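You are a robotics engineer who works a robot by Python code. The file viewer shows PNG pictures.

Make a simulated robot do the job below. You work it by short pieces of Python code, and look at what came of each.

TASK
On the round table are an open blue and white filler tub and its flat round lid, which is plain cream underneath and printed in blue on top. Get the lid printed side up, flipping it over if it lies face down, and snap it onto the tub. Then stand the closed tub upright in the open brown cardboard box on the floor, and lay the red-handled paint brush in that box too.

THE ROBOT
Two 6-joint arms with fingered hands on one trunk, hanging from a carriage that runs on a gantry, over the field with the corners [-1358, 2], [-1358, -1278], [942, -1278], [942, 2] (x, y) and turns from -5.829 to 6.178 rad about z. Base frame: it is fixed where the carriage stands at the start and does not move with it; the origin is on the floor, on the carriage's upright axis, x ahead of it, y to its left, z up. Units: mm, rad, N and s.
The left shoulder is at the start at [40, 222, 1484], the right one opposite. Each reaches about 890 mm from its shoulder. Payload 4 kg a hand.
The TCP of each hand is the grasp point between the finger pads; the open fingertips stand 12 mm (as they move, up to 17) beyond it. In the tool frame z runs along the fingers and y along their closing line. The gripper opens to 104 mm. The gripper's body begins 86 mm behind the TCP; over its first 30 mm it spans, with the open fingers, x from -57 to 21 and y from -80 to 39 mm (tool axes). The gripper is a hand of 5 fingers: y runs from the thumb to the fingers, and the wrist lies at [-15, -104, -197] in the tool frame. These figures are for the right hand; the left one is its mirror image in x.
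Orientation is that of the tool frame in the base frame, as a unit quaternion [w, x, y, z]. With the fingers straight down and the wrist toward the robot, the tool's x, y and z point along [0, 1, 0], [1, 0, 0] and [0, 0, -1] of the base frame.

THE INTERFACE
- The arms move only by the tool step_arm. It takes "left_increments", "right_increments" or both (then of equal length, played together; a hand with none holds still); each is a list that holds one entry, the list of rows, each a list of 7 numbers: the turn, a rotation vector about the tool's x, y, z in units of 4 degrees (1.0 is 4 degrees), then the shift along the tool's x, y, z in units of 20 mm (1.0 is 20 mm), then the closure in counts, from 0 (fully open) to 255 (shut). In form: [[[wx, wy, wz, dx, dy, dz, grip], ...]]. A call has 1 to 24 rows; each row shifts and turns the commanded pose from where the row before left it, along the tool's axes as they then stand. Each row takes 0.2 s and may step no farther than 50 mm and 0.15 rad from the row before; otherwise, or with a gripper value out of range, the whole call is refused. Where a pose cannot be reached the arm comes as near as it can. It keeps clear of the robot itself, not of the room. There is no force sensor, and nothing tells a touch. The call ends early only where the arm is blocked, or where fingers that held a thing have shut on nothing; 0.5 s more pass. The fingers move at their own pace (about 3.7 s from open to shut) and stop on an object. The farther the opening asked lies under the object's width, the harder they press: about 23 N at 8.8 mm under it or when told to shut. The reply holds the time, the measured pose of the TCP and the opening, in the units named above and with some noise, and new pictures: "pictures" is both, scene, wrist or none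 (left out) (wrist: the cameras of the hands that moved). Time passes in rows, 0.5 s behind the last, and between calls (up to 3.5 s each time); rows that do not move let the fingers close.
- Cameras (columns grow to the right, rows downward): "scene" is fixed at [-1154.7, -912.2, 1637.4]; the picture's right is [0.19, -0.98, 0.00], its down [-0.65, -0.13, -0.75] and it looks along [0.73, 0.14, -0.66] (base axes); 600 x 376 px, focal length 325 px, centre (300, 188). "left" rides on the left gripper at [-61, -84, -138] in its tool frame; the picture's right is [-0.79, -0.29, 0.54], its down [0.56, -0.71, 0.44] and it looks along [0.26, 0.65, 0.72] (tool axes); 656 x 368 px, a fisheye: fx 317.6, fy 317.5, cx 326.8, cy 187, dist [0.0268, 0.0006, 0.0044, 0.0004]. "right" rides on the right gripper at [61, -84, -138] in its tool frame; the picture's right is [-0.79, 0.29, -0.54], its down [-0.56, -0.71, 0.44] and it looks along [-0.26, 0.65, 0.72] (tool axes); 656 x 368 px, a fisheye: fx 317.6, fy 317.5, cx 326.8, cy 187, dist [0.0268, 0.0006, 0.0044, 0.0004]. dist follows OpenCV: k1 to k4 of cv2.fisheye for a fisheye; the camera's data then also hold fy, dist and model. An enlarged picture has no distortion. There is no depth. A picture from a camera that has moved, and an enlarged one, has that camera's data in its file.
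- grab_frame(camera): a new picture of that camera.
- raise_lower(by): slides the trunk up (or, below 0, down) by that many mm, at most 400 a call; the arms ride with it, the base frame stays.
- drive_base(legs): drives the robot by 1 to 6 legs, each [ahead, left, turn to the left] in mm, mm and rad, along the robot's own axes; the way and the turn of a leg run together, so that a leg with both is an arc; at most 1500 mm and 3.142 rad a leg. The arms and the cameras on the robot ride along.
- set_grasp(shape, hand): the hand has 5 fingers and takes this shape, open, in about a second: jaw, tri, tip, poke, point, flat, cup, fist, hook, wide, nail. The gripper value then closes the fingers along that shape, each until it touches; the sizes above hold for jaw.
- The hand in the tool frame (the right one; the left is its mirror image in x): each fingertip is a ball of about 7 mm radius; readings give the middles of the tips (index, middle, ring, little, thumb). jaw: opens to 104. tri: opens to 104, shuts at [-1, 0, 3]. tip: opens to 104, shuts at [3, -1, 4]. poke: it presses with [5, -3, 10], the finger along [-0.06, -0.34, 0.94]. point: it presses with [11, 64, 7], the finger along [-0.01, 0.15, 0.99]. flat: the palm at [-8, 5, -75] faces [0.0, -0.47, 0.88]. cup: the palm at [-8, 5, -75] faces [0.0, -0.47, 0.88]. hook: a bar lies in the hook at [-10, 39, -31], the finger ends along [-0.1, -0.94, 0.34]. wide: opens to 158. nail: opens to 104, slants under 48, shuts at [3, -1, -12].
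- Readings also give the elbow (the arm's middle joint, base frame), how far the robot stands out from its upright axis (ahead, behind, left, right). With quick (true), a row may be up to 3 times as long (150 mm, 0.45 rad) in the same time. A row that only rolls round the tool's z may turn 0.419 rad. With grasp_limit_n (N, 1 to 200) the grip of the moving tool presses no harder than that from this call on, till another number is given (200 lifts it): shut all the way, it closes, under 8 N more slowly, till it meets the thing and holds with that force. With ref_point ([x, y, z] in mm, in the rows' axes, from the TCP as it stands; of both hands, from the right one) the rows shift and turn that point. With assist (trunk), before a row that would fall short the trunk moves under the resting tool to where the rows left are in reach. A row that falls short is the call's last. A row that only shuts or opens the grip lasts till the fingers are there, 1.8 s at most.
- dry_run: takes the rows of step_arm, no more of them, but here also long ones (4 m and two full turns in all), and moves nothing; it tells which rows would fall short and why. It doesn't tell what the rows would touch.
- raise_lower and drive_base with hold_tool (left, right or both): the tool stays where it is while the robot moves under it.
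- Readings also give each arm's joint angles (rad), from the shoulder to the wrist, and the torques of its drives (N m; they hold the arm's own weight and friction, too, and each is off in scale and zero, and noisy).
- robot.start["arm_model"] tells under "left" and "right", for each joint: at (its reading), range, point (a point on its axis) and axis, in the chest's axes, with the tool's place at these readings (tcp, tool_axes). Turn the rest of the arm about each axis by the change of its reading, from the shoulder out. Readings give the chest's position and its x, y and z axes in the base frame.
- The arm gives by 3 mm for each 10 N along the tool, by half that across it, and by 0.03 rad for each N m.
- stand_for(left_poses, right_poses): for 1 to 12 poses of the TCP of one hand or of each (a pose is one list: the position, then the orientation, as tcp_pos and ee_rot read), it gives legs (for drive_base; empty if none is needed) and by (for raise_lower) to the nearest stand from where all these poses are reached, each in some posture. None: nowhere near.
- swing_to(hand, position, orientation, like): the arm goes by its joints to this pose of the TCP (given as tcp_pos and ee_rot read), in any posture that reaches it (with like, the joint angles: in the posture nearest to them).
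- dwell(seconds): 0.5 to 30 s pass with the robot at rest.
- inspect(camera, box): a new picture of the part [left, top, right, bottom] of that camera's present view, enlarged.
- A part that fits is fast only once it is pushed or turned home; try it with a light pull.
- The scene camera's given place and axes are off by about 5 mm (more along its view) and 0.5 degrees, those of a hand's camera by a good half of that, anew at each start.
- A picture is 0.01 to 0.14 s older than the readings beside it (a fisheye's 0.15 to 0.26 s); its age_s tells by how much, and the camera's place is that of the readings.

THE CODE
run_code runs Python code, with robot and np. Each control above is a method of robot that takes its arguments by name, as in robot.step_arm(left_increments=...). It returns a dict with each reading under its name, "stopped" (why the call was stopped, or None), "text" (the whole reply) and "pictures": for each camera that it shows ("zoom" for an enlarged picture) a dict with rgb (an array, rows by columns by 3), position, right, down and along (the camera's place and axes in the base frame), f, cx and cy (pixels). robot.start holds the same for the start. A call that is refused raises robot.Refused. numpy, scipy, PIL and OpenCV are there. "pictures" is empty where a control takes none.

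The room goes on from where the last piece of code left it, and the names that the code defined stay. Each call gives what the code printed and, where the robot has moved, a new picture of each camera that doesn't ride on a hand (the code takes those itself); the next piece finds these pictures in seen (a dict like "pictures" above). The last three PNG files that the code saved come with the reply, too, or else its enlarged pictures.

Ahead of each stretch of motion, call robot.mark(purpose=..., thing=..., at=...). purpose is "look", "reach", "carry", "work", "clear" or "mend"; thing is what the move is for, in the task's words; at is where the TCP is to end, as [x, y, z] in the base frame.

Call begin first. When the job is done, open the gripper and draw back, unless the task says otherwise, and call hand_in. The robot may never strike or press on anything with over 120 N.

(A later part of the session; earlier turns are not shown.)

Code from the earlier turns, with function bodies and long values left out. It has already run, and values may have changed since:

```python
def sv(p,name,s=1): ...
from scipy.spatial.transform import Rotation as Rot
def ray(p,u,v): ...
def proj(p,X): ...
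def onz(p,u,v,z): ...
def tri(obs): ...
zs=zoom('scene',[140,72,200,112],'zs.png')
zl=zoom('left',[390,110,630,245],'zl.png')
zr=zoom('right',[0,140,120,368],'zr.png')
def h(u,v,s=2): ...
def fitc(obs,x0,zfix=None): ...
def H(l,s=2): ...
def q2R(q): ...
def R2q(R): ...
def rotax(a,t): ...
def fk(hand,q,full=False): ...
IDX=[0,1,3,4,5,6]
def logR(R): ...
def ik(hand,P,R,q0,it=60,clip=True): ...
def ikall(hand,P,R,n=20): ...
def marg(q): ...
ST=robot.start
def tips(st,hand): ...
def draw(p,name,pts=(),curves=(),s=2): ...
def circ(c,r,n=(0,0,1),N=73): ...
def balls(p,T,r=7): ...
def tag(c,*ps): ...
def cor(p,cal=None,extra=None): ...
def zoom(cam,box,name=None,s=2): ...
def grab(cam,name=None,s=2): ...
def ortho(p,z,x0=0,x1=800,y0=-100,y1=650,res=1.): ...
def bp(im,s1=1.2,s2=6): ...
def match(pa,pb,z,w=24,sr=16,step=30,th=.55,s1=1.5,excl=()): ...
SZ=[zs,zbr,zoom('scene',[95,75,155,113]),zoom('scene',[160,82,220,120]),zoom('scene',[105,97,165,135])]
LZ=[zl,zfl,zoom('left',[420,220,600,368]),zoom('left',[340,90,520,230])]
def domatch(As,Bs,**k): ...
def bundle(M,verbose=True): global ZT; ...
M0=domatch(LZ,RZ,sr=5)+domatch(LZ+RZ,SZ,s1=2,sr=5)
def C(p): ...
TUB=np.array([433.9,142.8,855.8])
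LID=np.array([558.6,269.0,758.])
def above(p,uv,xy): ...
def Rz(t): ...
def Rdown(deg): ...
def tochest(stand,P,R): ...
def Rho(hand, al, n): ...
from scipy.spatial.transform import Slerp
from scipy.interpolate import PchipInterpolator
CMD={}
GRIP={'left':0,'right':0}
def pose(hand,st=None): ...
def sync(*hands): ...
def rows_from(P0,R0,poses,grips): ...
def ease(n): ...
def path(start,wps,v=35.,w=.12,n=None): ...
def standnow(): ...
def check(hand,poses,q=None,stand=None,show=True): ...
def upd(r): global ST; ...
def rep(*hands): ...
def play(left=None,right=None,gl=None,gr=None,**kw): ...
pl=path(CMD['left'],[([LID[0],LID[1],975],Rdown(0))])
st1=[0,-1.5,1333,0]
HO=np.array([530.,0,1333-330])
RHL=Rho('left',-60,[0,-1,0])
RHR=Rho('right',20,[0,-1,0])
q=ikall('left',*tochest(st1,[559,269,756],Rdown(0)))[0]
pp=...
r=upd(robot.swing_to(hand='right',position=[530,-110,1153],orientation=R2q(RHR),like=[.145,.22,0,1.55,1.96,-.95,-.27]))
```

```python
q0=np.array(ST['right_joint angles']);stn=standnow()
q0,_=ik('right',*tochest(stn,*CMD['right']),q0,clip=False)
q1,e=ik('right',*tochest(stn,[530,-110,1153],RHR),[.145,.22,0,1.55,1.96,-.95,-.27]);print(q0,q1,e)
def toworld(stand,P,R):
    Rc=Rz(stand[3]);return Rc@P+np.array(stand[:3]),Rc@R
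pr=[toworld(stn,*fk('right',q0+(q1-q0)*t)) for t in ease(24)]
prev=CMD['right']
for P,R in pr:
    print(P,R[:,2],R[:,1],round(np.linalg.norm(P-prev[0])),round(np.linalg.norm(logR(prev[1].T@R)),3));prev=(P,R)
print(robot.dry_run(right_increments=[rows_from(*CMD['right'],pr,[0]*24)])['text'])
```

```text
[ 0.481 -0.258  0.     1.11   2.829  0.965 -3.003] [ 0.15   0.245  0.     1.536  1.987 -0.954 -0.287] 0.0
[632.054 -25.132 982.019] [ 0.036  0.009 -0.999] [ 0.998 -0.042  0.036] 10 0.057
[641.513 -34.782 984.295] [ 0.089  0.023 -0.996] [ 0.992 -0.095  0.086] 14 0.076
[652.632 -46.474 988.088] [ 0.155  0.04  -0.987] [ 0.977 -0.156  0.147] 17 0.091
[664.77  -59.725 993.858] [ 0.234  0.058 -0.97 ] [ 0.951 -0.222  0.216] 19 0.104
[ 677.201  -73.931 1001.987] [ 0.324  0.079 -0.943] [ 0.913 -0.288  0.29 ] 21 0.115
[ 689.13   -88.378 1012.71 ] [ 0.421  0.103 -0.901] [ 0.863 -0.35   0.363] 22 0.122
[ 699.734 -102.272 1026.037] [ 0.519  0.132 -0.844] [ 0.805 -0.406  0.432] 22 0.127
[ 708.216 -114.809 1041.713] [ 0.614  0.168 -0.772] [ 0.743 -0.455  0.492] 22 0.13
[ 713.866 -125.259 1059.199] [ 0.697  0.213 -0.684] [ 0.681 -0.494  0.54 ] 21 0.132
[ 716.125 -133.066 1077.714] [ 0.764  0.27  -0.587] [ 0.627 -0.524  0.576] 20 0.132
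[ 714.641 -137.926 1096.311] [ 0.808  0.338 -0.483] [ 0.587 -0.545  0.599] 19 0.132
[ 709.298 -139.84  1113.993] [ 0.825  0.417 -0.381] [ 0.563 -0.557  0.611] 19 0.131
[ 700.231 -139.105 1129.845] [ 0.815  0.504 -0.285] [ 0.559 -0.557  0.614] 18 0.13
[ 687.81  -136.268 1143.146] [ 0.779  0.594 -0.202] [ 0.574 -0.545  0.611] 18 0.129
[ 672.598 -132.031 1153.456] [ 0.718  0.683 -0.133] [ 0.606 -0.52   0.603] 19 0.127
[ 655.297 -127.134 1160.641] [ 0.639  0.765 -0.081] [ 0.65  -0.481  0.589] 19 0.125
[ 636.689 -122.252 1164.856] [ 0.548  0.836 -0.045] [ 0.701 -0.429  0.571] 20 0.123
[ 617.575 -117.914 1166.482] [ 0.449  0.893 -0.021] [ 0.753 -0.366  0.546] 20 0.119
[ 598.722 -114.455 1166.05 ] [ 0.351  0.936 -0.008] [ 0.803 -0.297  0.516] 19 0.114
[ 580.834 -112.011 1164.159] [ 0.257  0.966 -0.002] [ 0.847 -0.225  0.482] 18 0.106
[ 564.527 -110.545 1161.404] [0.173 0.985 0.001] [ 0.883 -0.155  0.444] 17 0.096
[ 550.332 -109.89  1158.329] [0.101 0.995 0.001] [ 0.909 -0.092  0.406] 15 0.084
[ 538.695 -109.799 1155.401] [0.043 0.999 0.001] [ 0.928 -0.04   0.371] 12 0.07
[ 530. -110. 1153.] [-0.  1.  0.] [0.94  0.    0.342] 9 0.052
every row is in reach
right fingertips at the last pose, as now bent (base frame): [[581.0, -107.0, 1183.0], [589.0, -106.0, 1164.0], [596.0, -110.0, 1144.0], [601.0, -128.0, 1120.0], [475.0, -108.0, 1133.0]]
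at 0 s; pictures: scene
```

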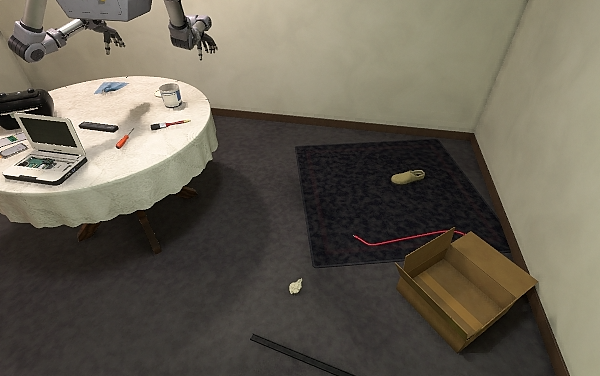

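```python
robot.mark(purpose='reach',thing='lid',at=[559,269,756])
upd(robot.set_grasp(shape='wide',hand='left'));rep('left')
pl=path(CMD['left'],[([LID[0],LID[1],885],Rdown(0))]);check('left',pl)
play(left=pl,gl=40);rep('left')
r=upd(robot.raise_lower(by=-90));print(r['text'])
for hd in CMD: CMD[hd]=(CMD[hd][0]+[0,0,-90],CMD[hd][1])
rep()
L1=grab('left');L1['view']='L1'
draw(C(L1),'a.png',[tips(ST,'left')],[circ(LID,58.5),circ(TUB,54.4)])
```

```text
left [ 381.3  356.6 1068. ] dP [0.  0.  0.1] dR [0. 0. 0.] open 156.3 
  tips [[-14.1, 83.6, -16.0], [10.3, 83.7, -14.4], [33.9, 81.6, -16.2], [59.6, 73.9, -35.5], [-0.3, -84.3, -13.8]] 
  q [-0.361, 0.585, 0.0, 2.272, 0.321, -1.206, 0.391] tq [3.11, 7.19, 0.19, 6.66, -1.09, 0.98, -0.02]
left rows 10 err 0 margin 0.29 max dq 0.15 end [ 0.245 -0.     0.     1.18  -0.    -0.779  0.   ]
left [558.2 267.2 887.8] dP [-0.4 -1.8  2.8] dR [0.003 0.    0.   ] open 132.1 
  tips [[-14.3, 73.0, -6.3], [10.3, 74.3, -4.8], [33.1, 72.6, -9.0], [57.5, 67.6, -27.7], [-0.1, -74.9, -6.6]] 
  q [0.244, -0.002, 0.0, 1.189, -0.002, -0.789, 0.0] tq [12.26, -0.16, 0.22, 7.71, -0.88, 1.1, 0.03]
time_s: 5.0
left_tcp_pos: [558.2, 268.9, 798.3]
left_ee_rot: [0.0, 0.707, 0.707, -0.001]
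left_opening: 132.1
left_shape: wide
left_fingertips: [[-14.3, 73.0, -6.3], [10.3, 74.3, -4.8], [33.1, 72.6, -9.0], [57.5, 67.6, -27.7], [-0.1, -74.9, -6.6]]
left_joint angles: [0.244, -0.002, 0.0, 1.189, -0.002, -0.787, 0.0]
left_joint torques: [12.97, 0.54, 0.12, 7.27, -0.78, 1.08, -0.04]
left_elbow: [155.8, 222.1, 1069.6]
right_tcp_pos: [625.8, -16.2, 892.2]
right_ee_rot: [0.0, 0.707, 0.707, -0.001]
right_opening: 103.7
right_shape: jaw
right_fingertips: [[11.0, 57.9, 3.0], [-10.3, 58.1, 4.2], [-31.3, 59.5, -0.1], [-55.0, 55.3, -18.5], [0.6, -58.8, 2.2]]
right_joint angles: [0.482, -0.258, 0.0, 1.107, 2.831, 0.962, -3.002]
right_joint torques: [17.16, -6.32, -0.25, 7.83, 0.7, -0.78, -0.15]
right_elbow: [221.0, -136.2, 1112.7]
trunk travel left (down, up): [-647.0, 153.0]
robot x, y, heading: [1.1, -3.6, -0.0]
stands out: [702.0, 94.0, 336.0, 291.0]
chest position: [-0.0, -1.6, 1394.2]
chest axes: [[1.0, 0.0, 0.0001], [0.0, 1.0, 0.0], [-0.0001, 0.0, 1.0]]
left [558.2 268.9 798.3] dP [-0.4 -0.1  3.3] dR [ 0.001 -0.001  0.   ] open 132.1 
  tips [[-14.3, 73.0, -6.3], [10.3, 74.3, -4.8], [33.1, 72.6, -9.0], [57.5, 67.6, -27.7], [-0.1, -74.9, -6.6]] 
  q [0.244, -0.002, 0.0, 1.189, -0.002, -0.787, 0.0] tq [12.97, 0.54, 0.12, 7.27, -0.78, 1.08, -0.04]
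right [625.8 -16.2 892.2] dP [1.  1.7 1.4] dR [0. 0. 0.] open 103.7 
  tips [[11.0, 57.9, 3.0], [-10.3, 58.1, 4.2], [-31.3, 59.5, -0.1], [-55.0, 55.3, -18.5], [0.6, -58.8, 2.2]] 
  q [0.482, -0.258, 0.0, 1.107, 2.831, 0.962, -3.002] tq [17.16, -6.32, -0.25, 7.83, 0.7, -0.78, -0.15]
at 5 s; pictures: scene, a.png
```

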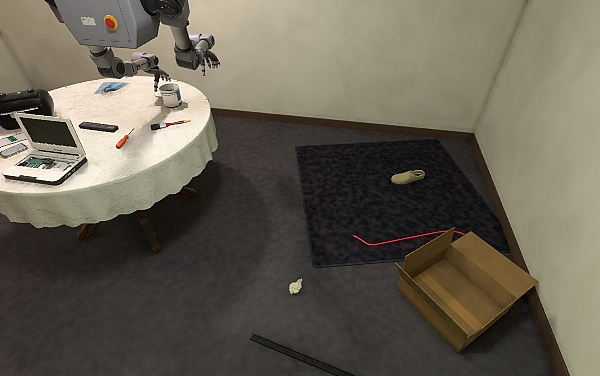

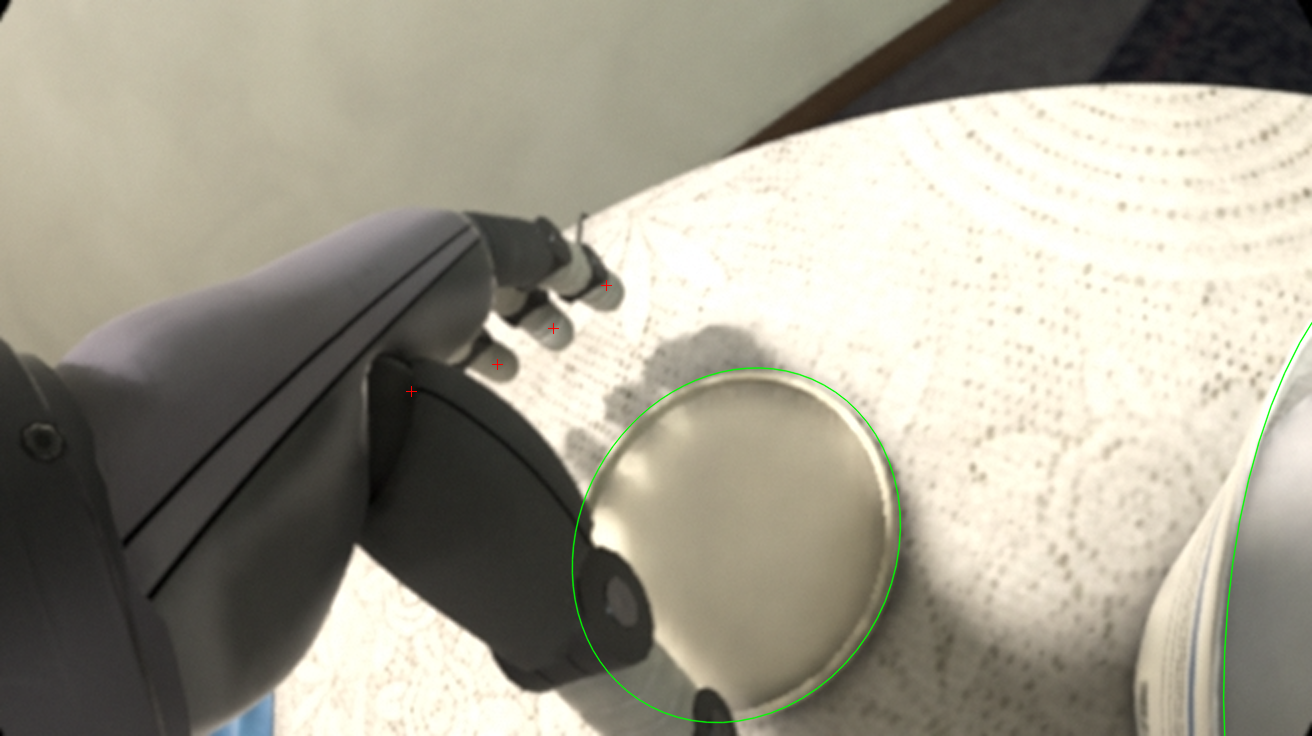

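```python
def view(name,*ps):
    for p in ps:p['view']=name
    return list(ps)
LZ1=view('L1',zoom('left',[270,170,470,368]),zoom('left',[320,50,520,230]),zoom('left',[440,60,640,300]))
RZ1=view('R1',zoom('right',[0,60,120,260]))
print([p['position'] for p in LZ1+[L1]])
M1=domatch(LZ1+RZ1,[zl,zr,LZ[3]],sr=6)+domatch(LZ1,[zs,SZ[3]],s1=2,sr=6)
bundle(M0+M1)
draw(C(LZ1[0]),'a.png',[],[circ(LID,58.5)])
draw(C(RZ1[0]),'b.png',[tips(ST,'left')],[circ(LID,58.5)])
z=zoom('scene',[140,65,200,103]);draw(C(z),'c.png',[tips(ST,'left')],[circ(LID,58.5)])
```

```text
[array([474.6, 209.4, 934.9]), array([474.6, 209.4, 934.9]), array([474.6, 209.4, 934.9]), array([474.6, 209.4, 934.9])]
n 420 rms 0.29884667264041265 0.07313170770103739 tips 0.7396161051556587 ZT 748.6890340087203 0.6795400820136628
[[ 2.925 -2.584 -0.963  5.6    1.844 -0.904]
 [ 4.949  0.126  0.38  -1.202  1.09   1.061]
 [ 1.478  1.522 -4.76   3.752 -0.775  3.41 ]]
[[3.001 1.539 2.351 0.425 1.174 0.997]
 [0.537 0.541 0.828 1.891 1.872 1.744]
 [0.619 0.593 0.927 2.197 2.441 1.756]]
['L0', 'L1', 'R0', 'R1'] [[-0.158  0.266  0.061 -0.538 -0.505  0.447]
 [ 0.102 -0.39  -0.372  0.568  0.229 -0.271]
 [-0.47  -0.301 -0.038  1.035 -0.339  0.253]
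 [-0.155 -0.042 -0.292  0.149 -0.639  0.098]]
at 5 s; pictures: a.png, b.png, c.png
```

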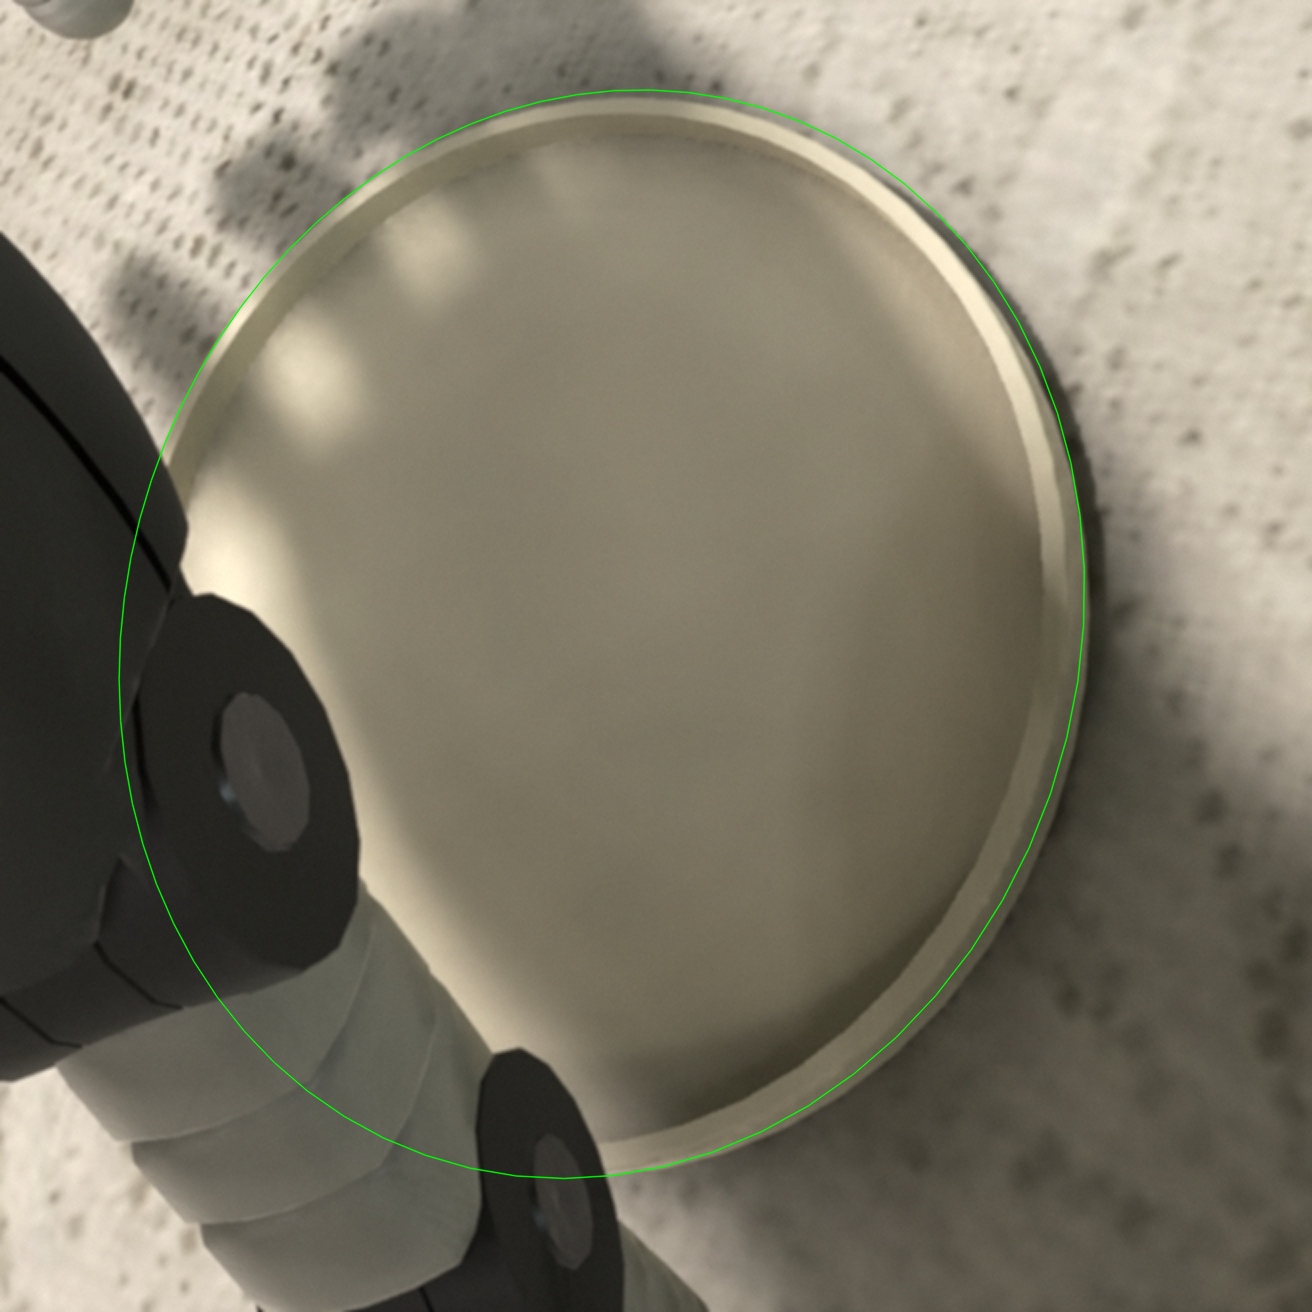

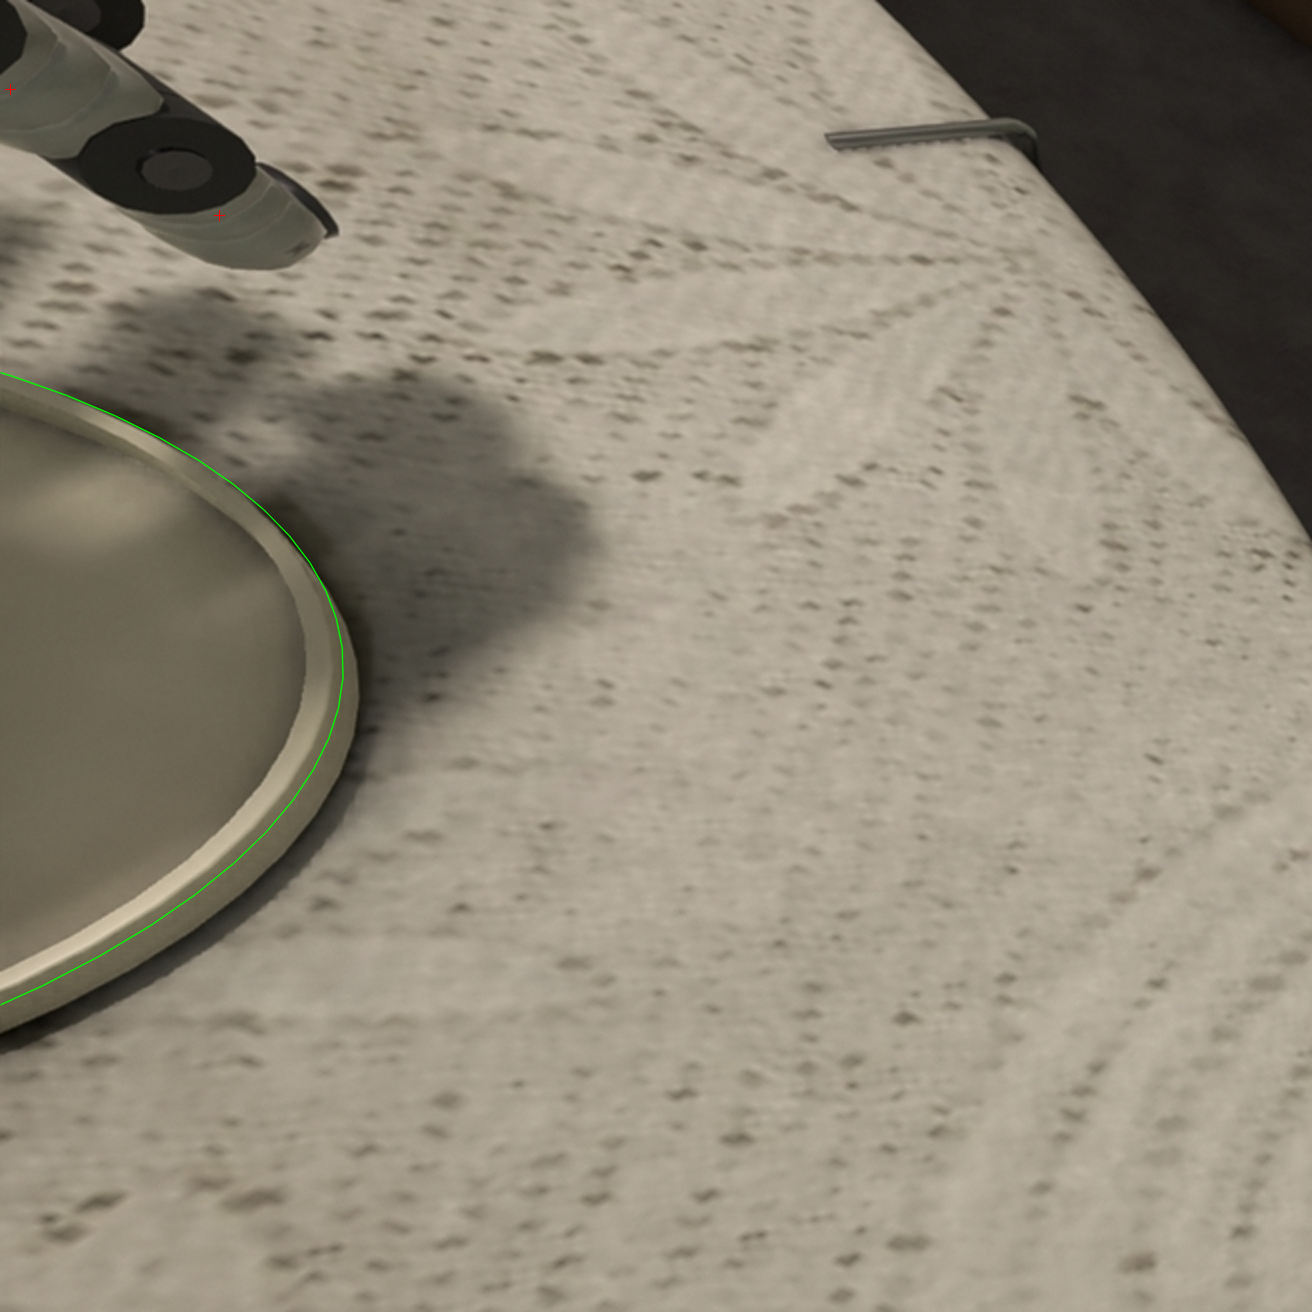

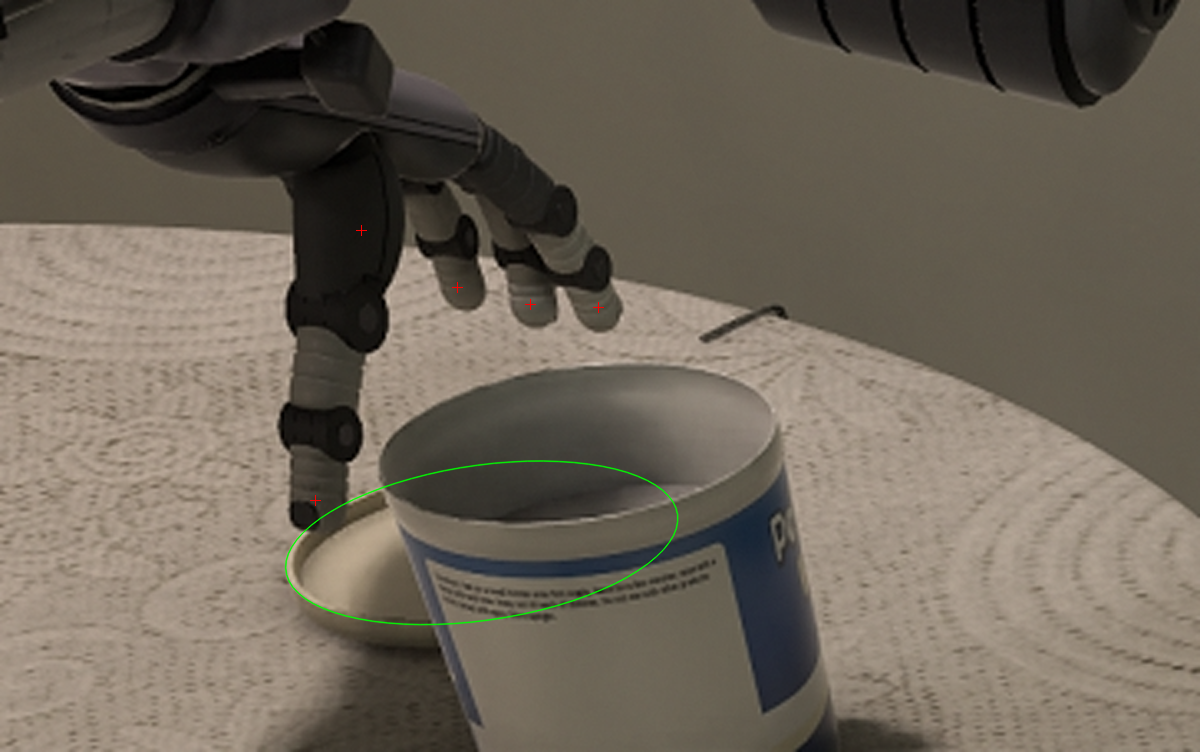

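```python
LID=np.array([558.2,269.0,757.6]);RL=57.8
sync()
Rg=Rdown(0)@rotax([0,1,0],np.radians(2))@rotax([1,0,0],np.radians(-.3))
robot.mark(purpose='reach',thing='lid',at=[558.7,270,754.5])
play(left=path(CMD['left'],[([558.7,270,757.5],Rg)],n=4));rep('left');print(tips(ST,'left'))
z=zoom('left',[250,130,450,368]);draw(C(z),'a.png',[tips(ST,'left')],[circ(LID,RL)])
z=zoom('scene',[140,72,200,110]);draw(C(z),'c.png',[tips(ST,'left')],[circ(LID,RL)])
```

```text
left [560.5 269.1 757.4] dP [ 1.8 -0.9 -0.1] dR [-0.002  0.    -0.   ] open 132.1 
  tips [[-14.3, 73.0, -6.3], [10.3, 74.3, -4.8], [33.1, 72.6, -9.0], [57.5, 67.6, -27.7], [-0.1, -74.9, -6.6]] 
  q [0.291, -0.012, 0.0, 0.97, -0.068, -0.611, 0.03] tq [12.53, 0.38, 0.18, 7.34, -0.89, 0.92, 0.03]
[[633.455 254.577 763.707]
 [634.763 279.215 763.086]
 [633.03  301.852 768.077]
 [627.895 325.576 787.592]
 [485.555 268.776 763.463]]
at 6 s; pictures: scene, a.png, c.png
```

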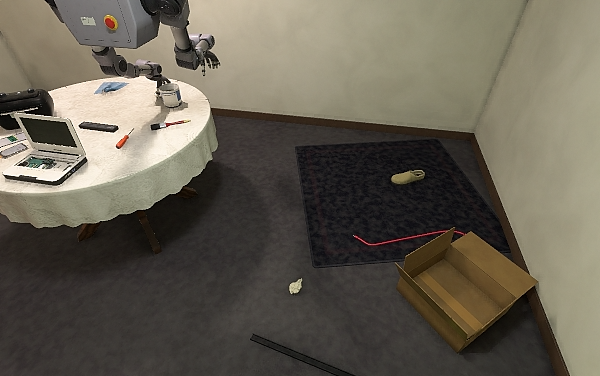

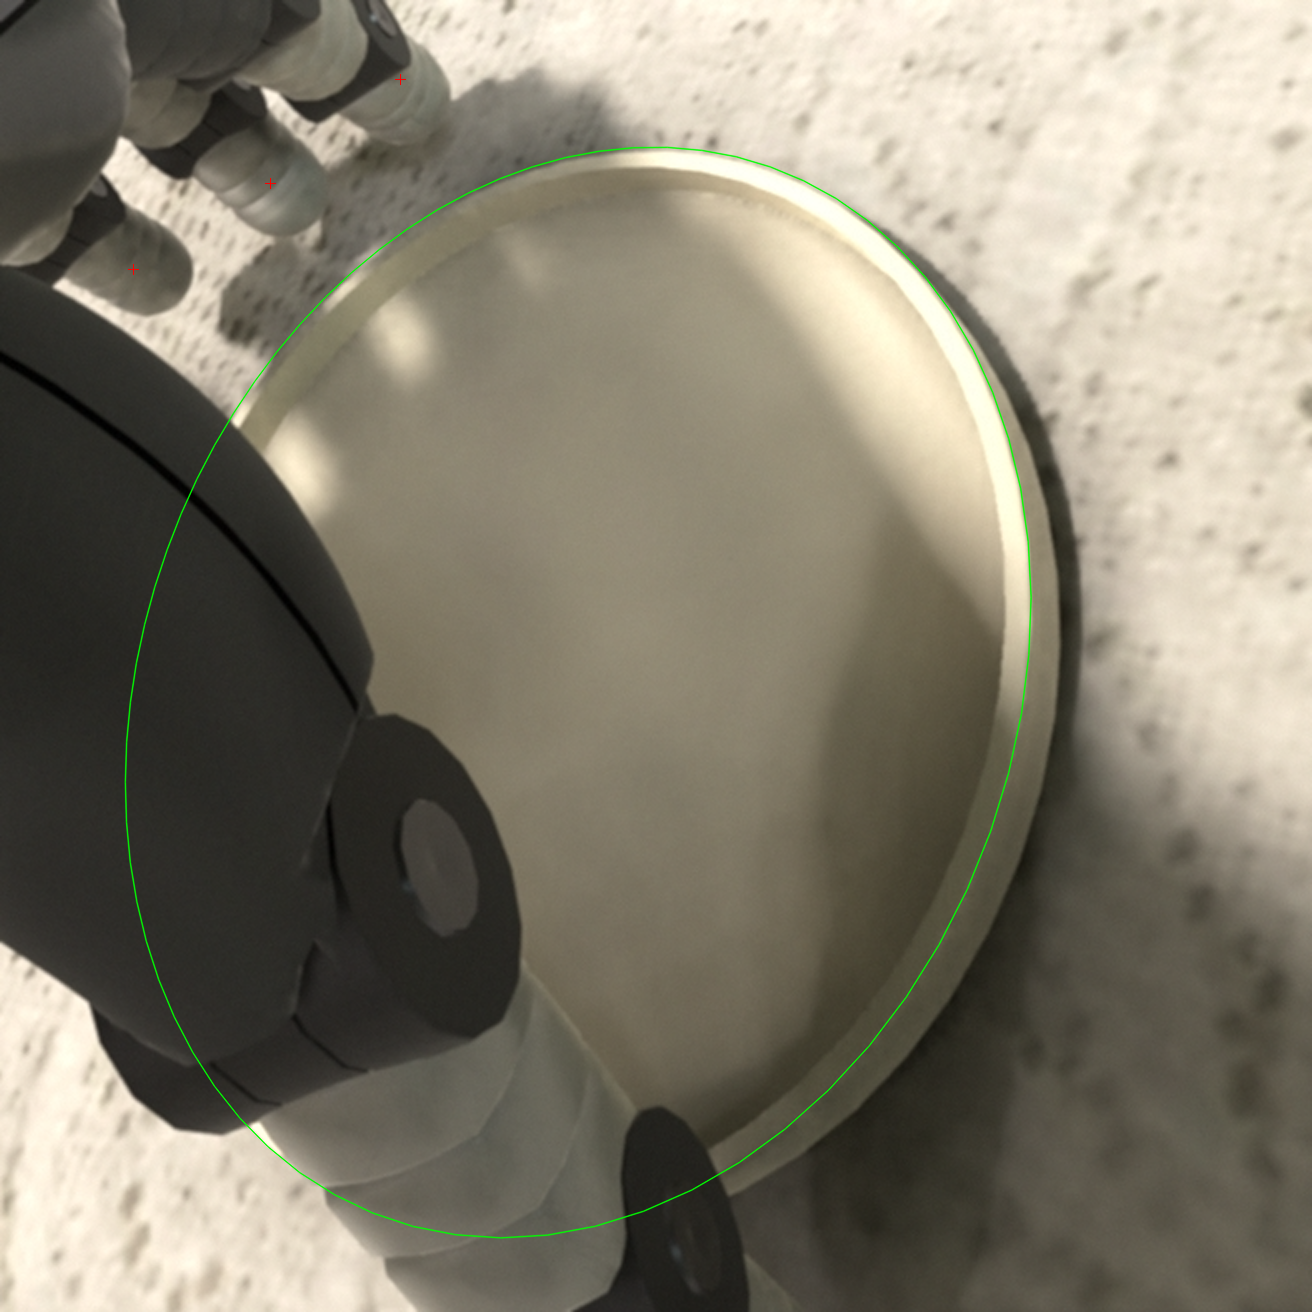

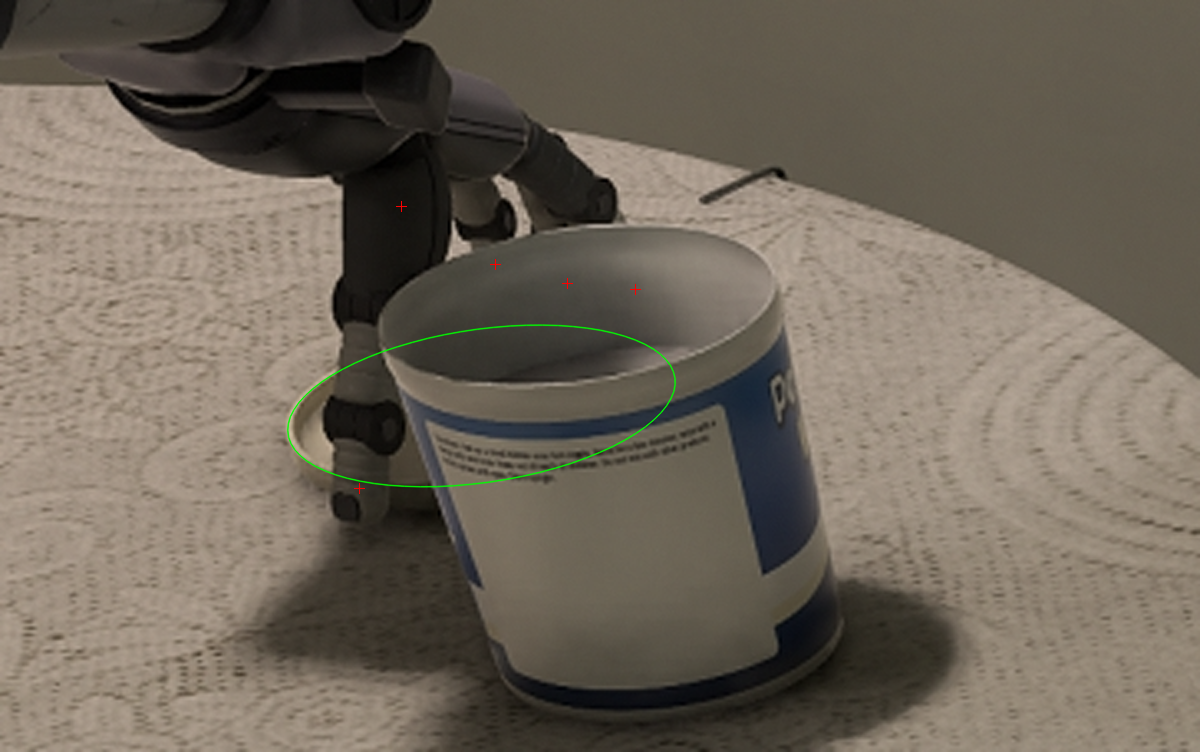

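```python
sync('left')
ps=path(CMD['left'],[([558.8,270,754.8],Rg)],n=2);ps+= [ps[-1]]*4
play(left=ps,gl=[48,56,66,76,82,82],grasp_limit_n=12);rep('left');print(tips(ST,'left'))
z=zoom('left',[250,130,450,368]);draw(C(z),'a.png',[tips(ST,'left')],[circ(LID,RL)])
z=zoom('scene',[140,72,200,110]);draw(C(z),'c.png',[tips(ST,'left')],[circ(LID,RL)])
```

```text
left [557.6 269.9 757.9] dP [-1.2 -0.1  3.1] dR [ 0.001  0.    -0.   ] open 117.2 
  tips [[-12.2, 65.4, -0.4], [9.6, 65.3, -1.6], [30.7, 60.9, -1.2], [54.7, 55.6, -18.0], [-0.2, -62.4, -0.2]] 
  q [0.288, -0.01, 0.0, 0.976, -0.066, -0.614, 0.03] tq [10.05, -0.41, 0.25, 5.01, -0.55, 0.74, -0.02]
[[622.999 257.689 758.146]
 [622.892 279.433 760.115]
 [618.492 300.534 760.443]
 [613.119 323.925 778.058]
 [495.2   269.698 757.828]]
at 9 s; pictures: scene, a.png, c.png
```

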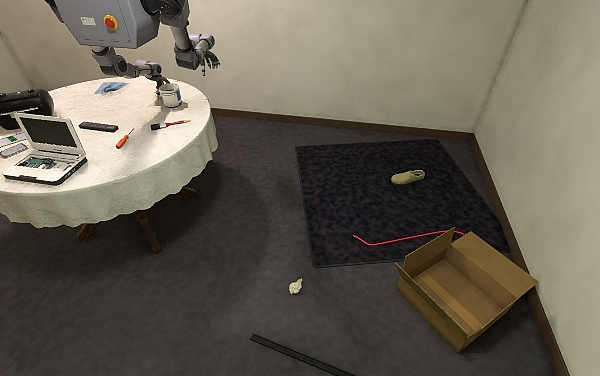

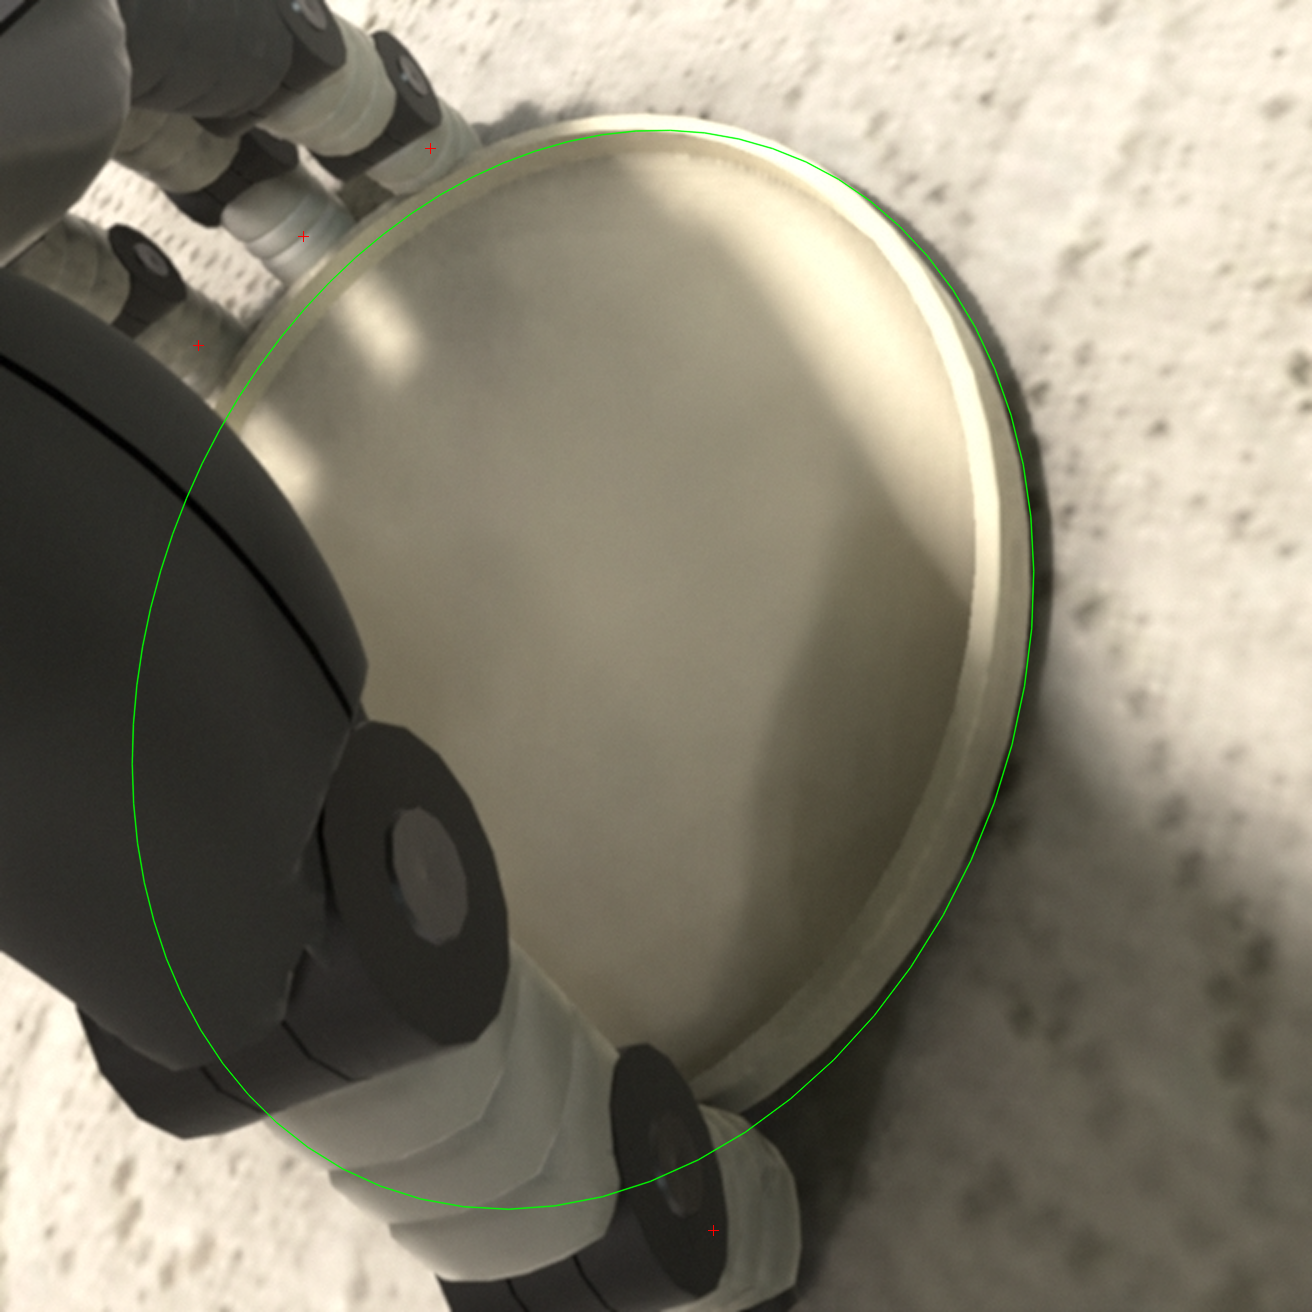

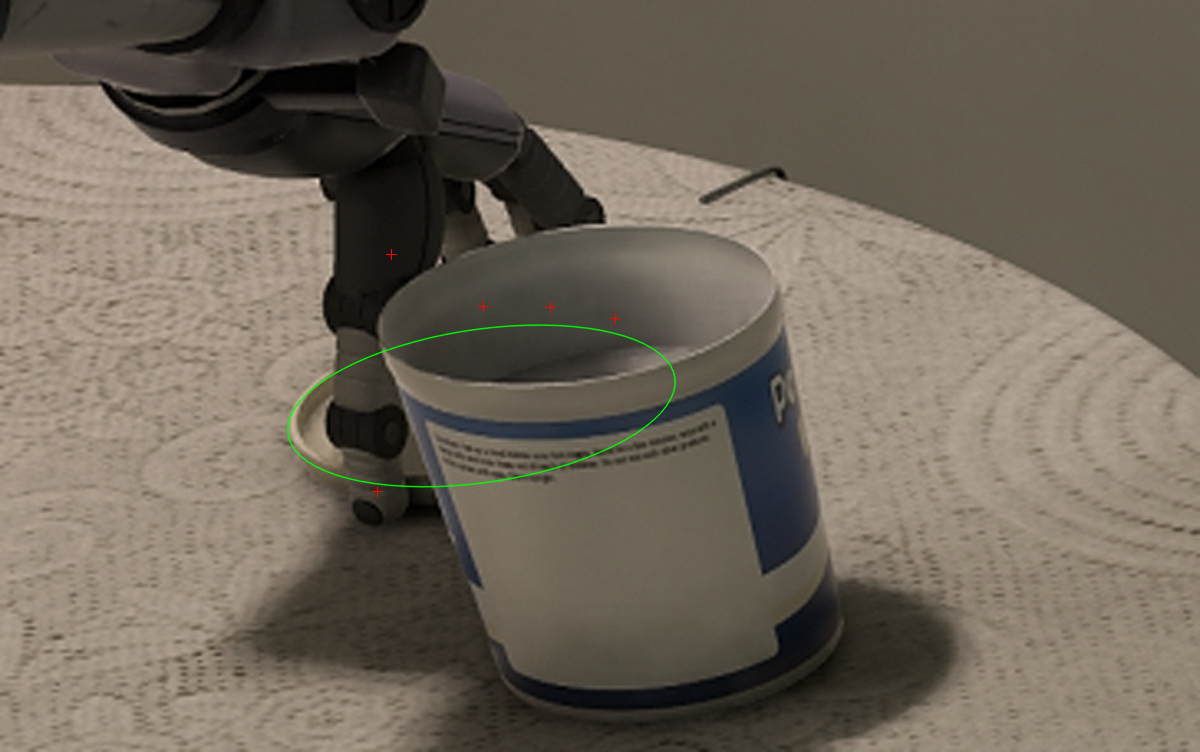

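```python
robot.mark(purpose='carry',thing='lid',at=[530,0,1064])
play(left=path(CMD['left'],[([558.8,270,800],Rg)],n=5));rep('left')
z=zoom('left',[250,130,450,368]);P,R=pose('left')
draw(C(z),'a.png',[tips(ST,'left')],[circ(P+[2,0,0],RL)])
z2=zoom('scene',[140,65,200,103]);draw(C(z2),'c.png',[tips(ST,'left')],[circ(P+[2,0,0],RL)])
```

```text
left [556.6 270.7 799.3] dP [-2.2  0.7 -0.7] dR [-0.     0.002 -0.   ] open 115.2 
  tips [[-12.1, 63.7, -1.2], [9.8, 64.7, -0.5], [30.7, 60.9, -1.2], [54.7, 55.6, -18.0], [-0.2, -62.4, -0.2]] 
  q [0.236, -0.012, 0.0, 1.192, -0.056, -0.777, 0.012] tq [13.18, -0.24, 0.21, 7.24, -0.8, 1.09, -0.04]
at 10 s; pictures: scene, a.png, c.png
```

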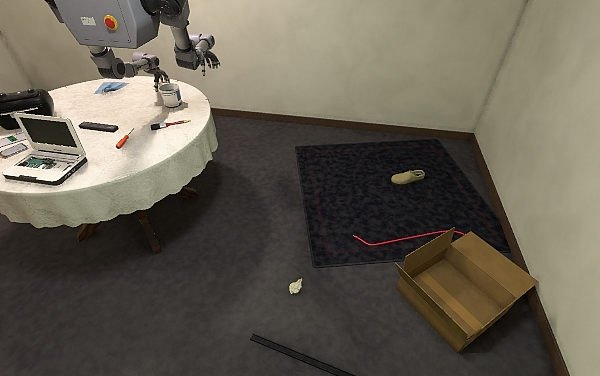

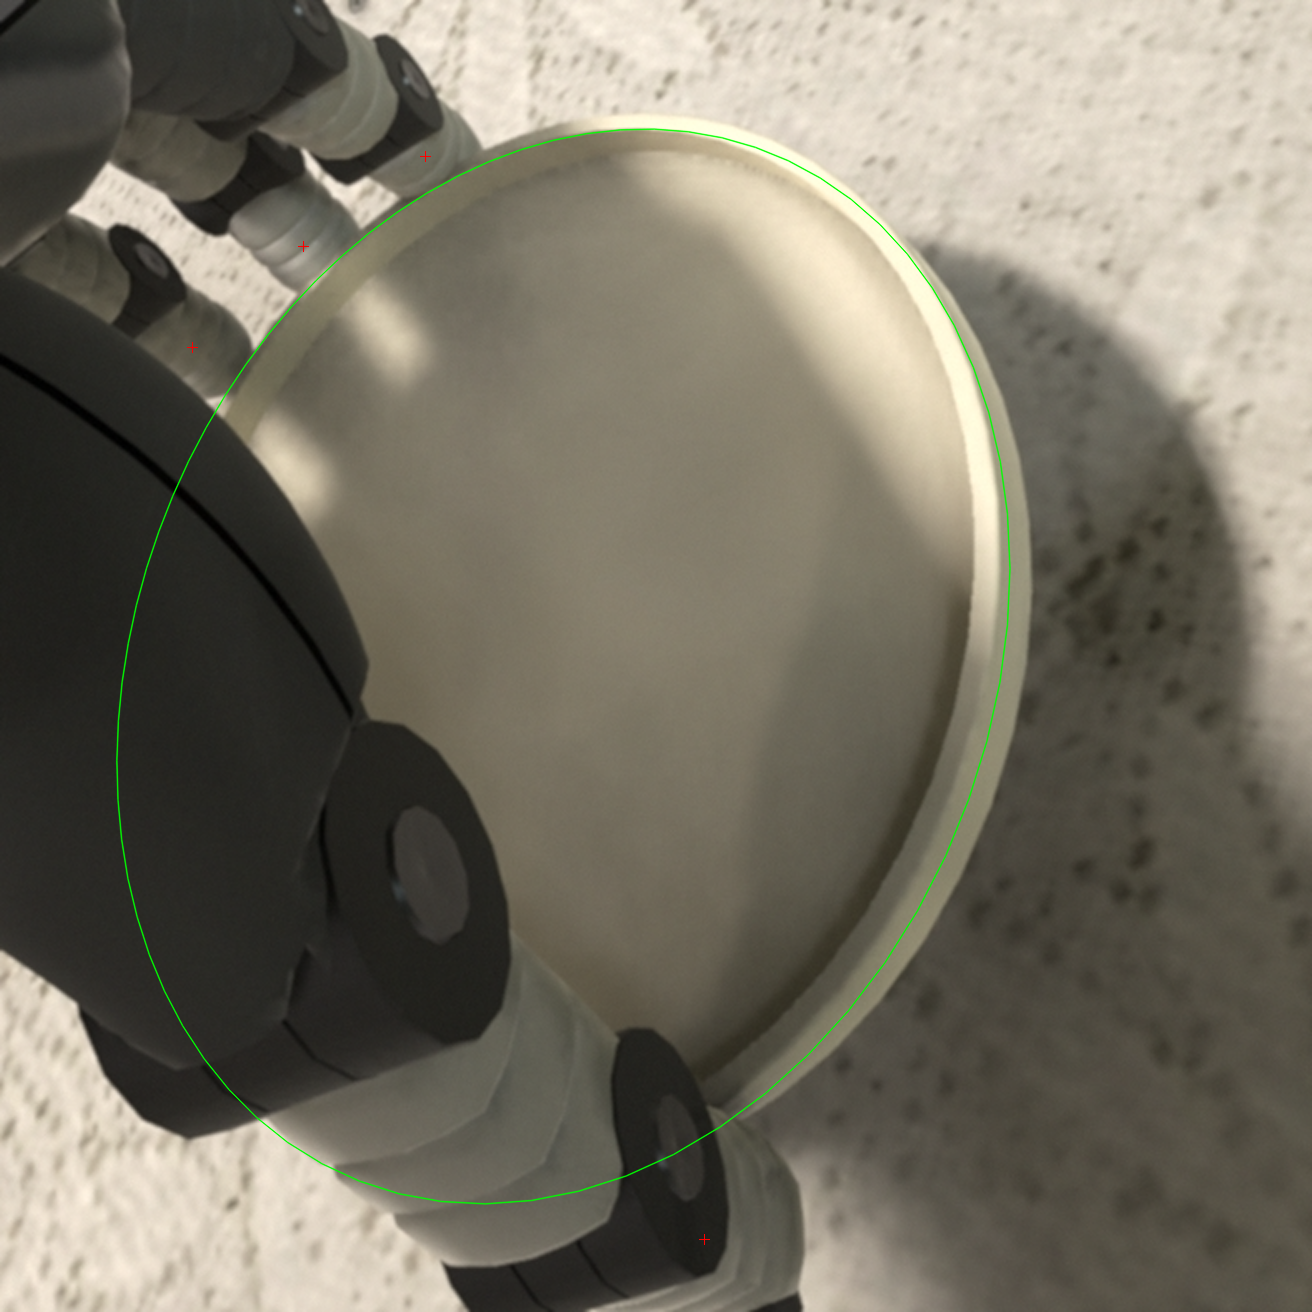

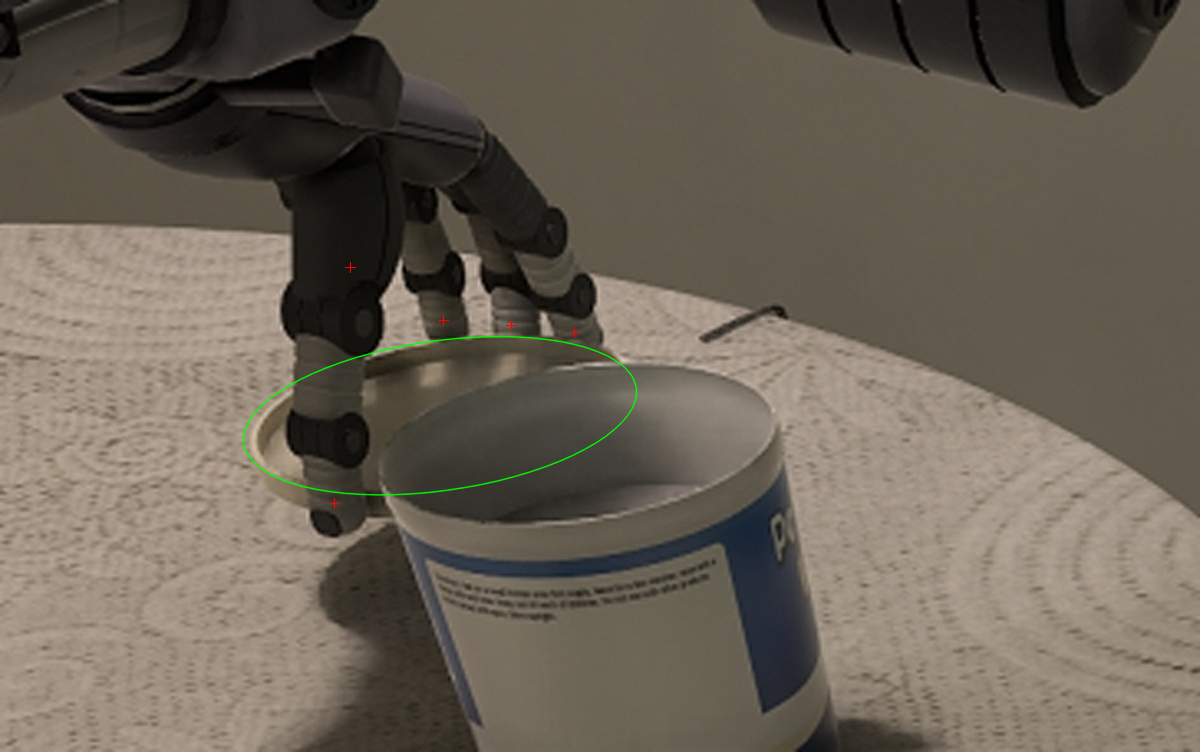

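```python
stn=standnow();sync('right')
HO=np.array([530.,0,1064])
q0,_=ik('right',*tochest(stn,*CMD['right']),ST['right_joint angles'],clip=False)
q1,e=ik('right',*tochest(stn,HO+[0,-70,0],RHR),[.145,.22,0,1.55,1.96,-.95,-.27]);print(q0,q1,e)
pr=[toworld(stn,*fk('right',q0+(q1-q0)*t)) for t in ease(24)]
sl=Slerp([0,1],Rot.from_matrix([Rg,RHL]))
pl=path(CMD['left'],[([552,235,920],sl(.3).as_matrix()),([540,130,1020],sl(.68).as_matrix()),(HO,RHL)],n=24)
check('left',pl)
print('min gap',min(np.linalg.norm(a[0]-b[0]) for a,b in zip(pl,pr)),[round(a[0][1]-b[0][1]) for a,b in zip(pl,pr)])
d=robot.dry_run(left_increments=[rows_from(*CMD['left'],pl,[82]*24)],right_increments=[rows_from(*CMD['right'],pr,[0]*24)])['text'];print(d)
if 'every row is in reach' in d:
    upd(robot.set_grasp(shape='wide',hand='right'))
    play(left=pl,right=pr,gr=32);rep()
    L2=grab('left','a.png');R2=grab('right','b.png')
```

```text
[ 0.485 -0.26   0.     1.104  2.825  0.964 -3.   ] [ 0.142  0.14   0.     1.571  1.863 -0.941 -0.256] 0.0
left rows 24 err 0 margin 0.2 max dq 0.1 end [ 0.259 -0.203  0.     1.795  0.727 -1.58   1.508]
min gap 69.997887497303 [292, 299, 307, 315, 323, 329, 334, 337, 336, 330, 318, 302, 283, 260, 236, 213, 188, 165, 142, 122, 105, 90, 78, 70]
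left hand would fall short: row 24 (row 24: the arm would meet the robot's body; short by 5.0 mm and 0.017 rad; the last pose is in reach with the trunk moved by 100.0 mm; with assist the robot looks for a place from which the rows are in reach)
left fingertips at the last pose, as now bent (base frame): [[571.0, 1.0, 1013.0], [552.0, 0.0, 1001.0], [532.0, 1.0, 994.0], [509.0, 19.0, 987.0], [497.0, 0.0, 1116.0]]
right fingertips at the last pose, as now bent (base frame): [[580.0, -68.0, 1094.0], [588.0, -67.0, 1074.0], [596.0, -71.0, 1054.0], [600.0, -89.0, 1030.0], [474.0, -69.0, 1043.0]]
at 10 s; pictures: scene
```

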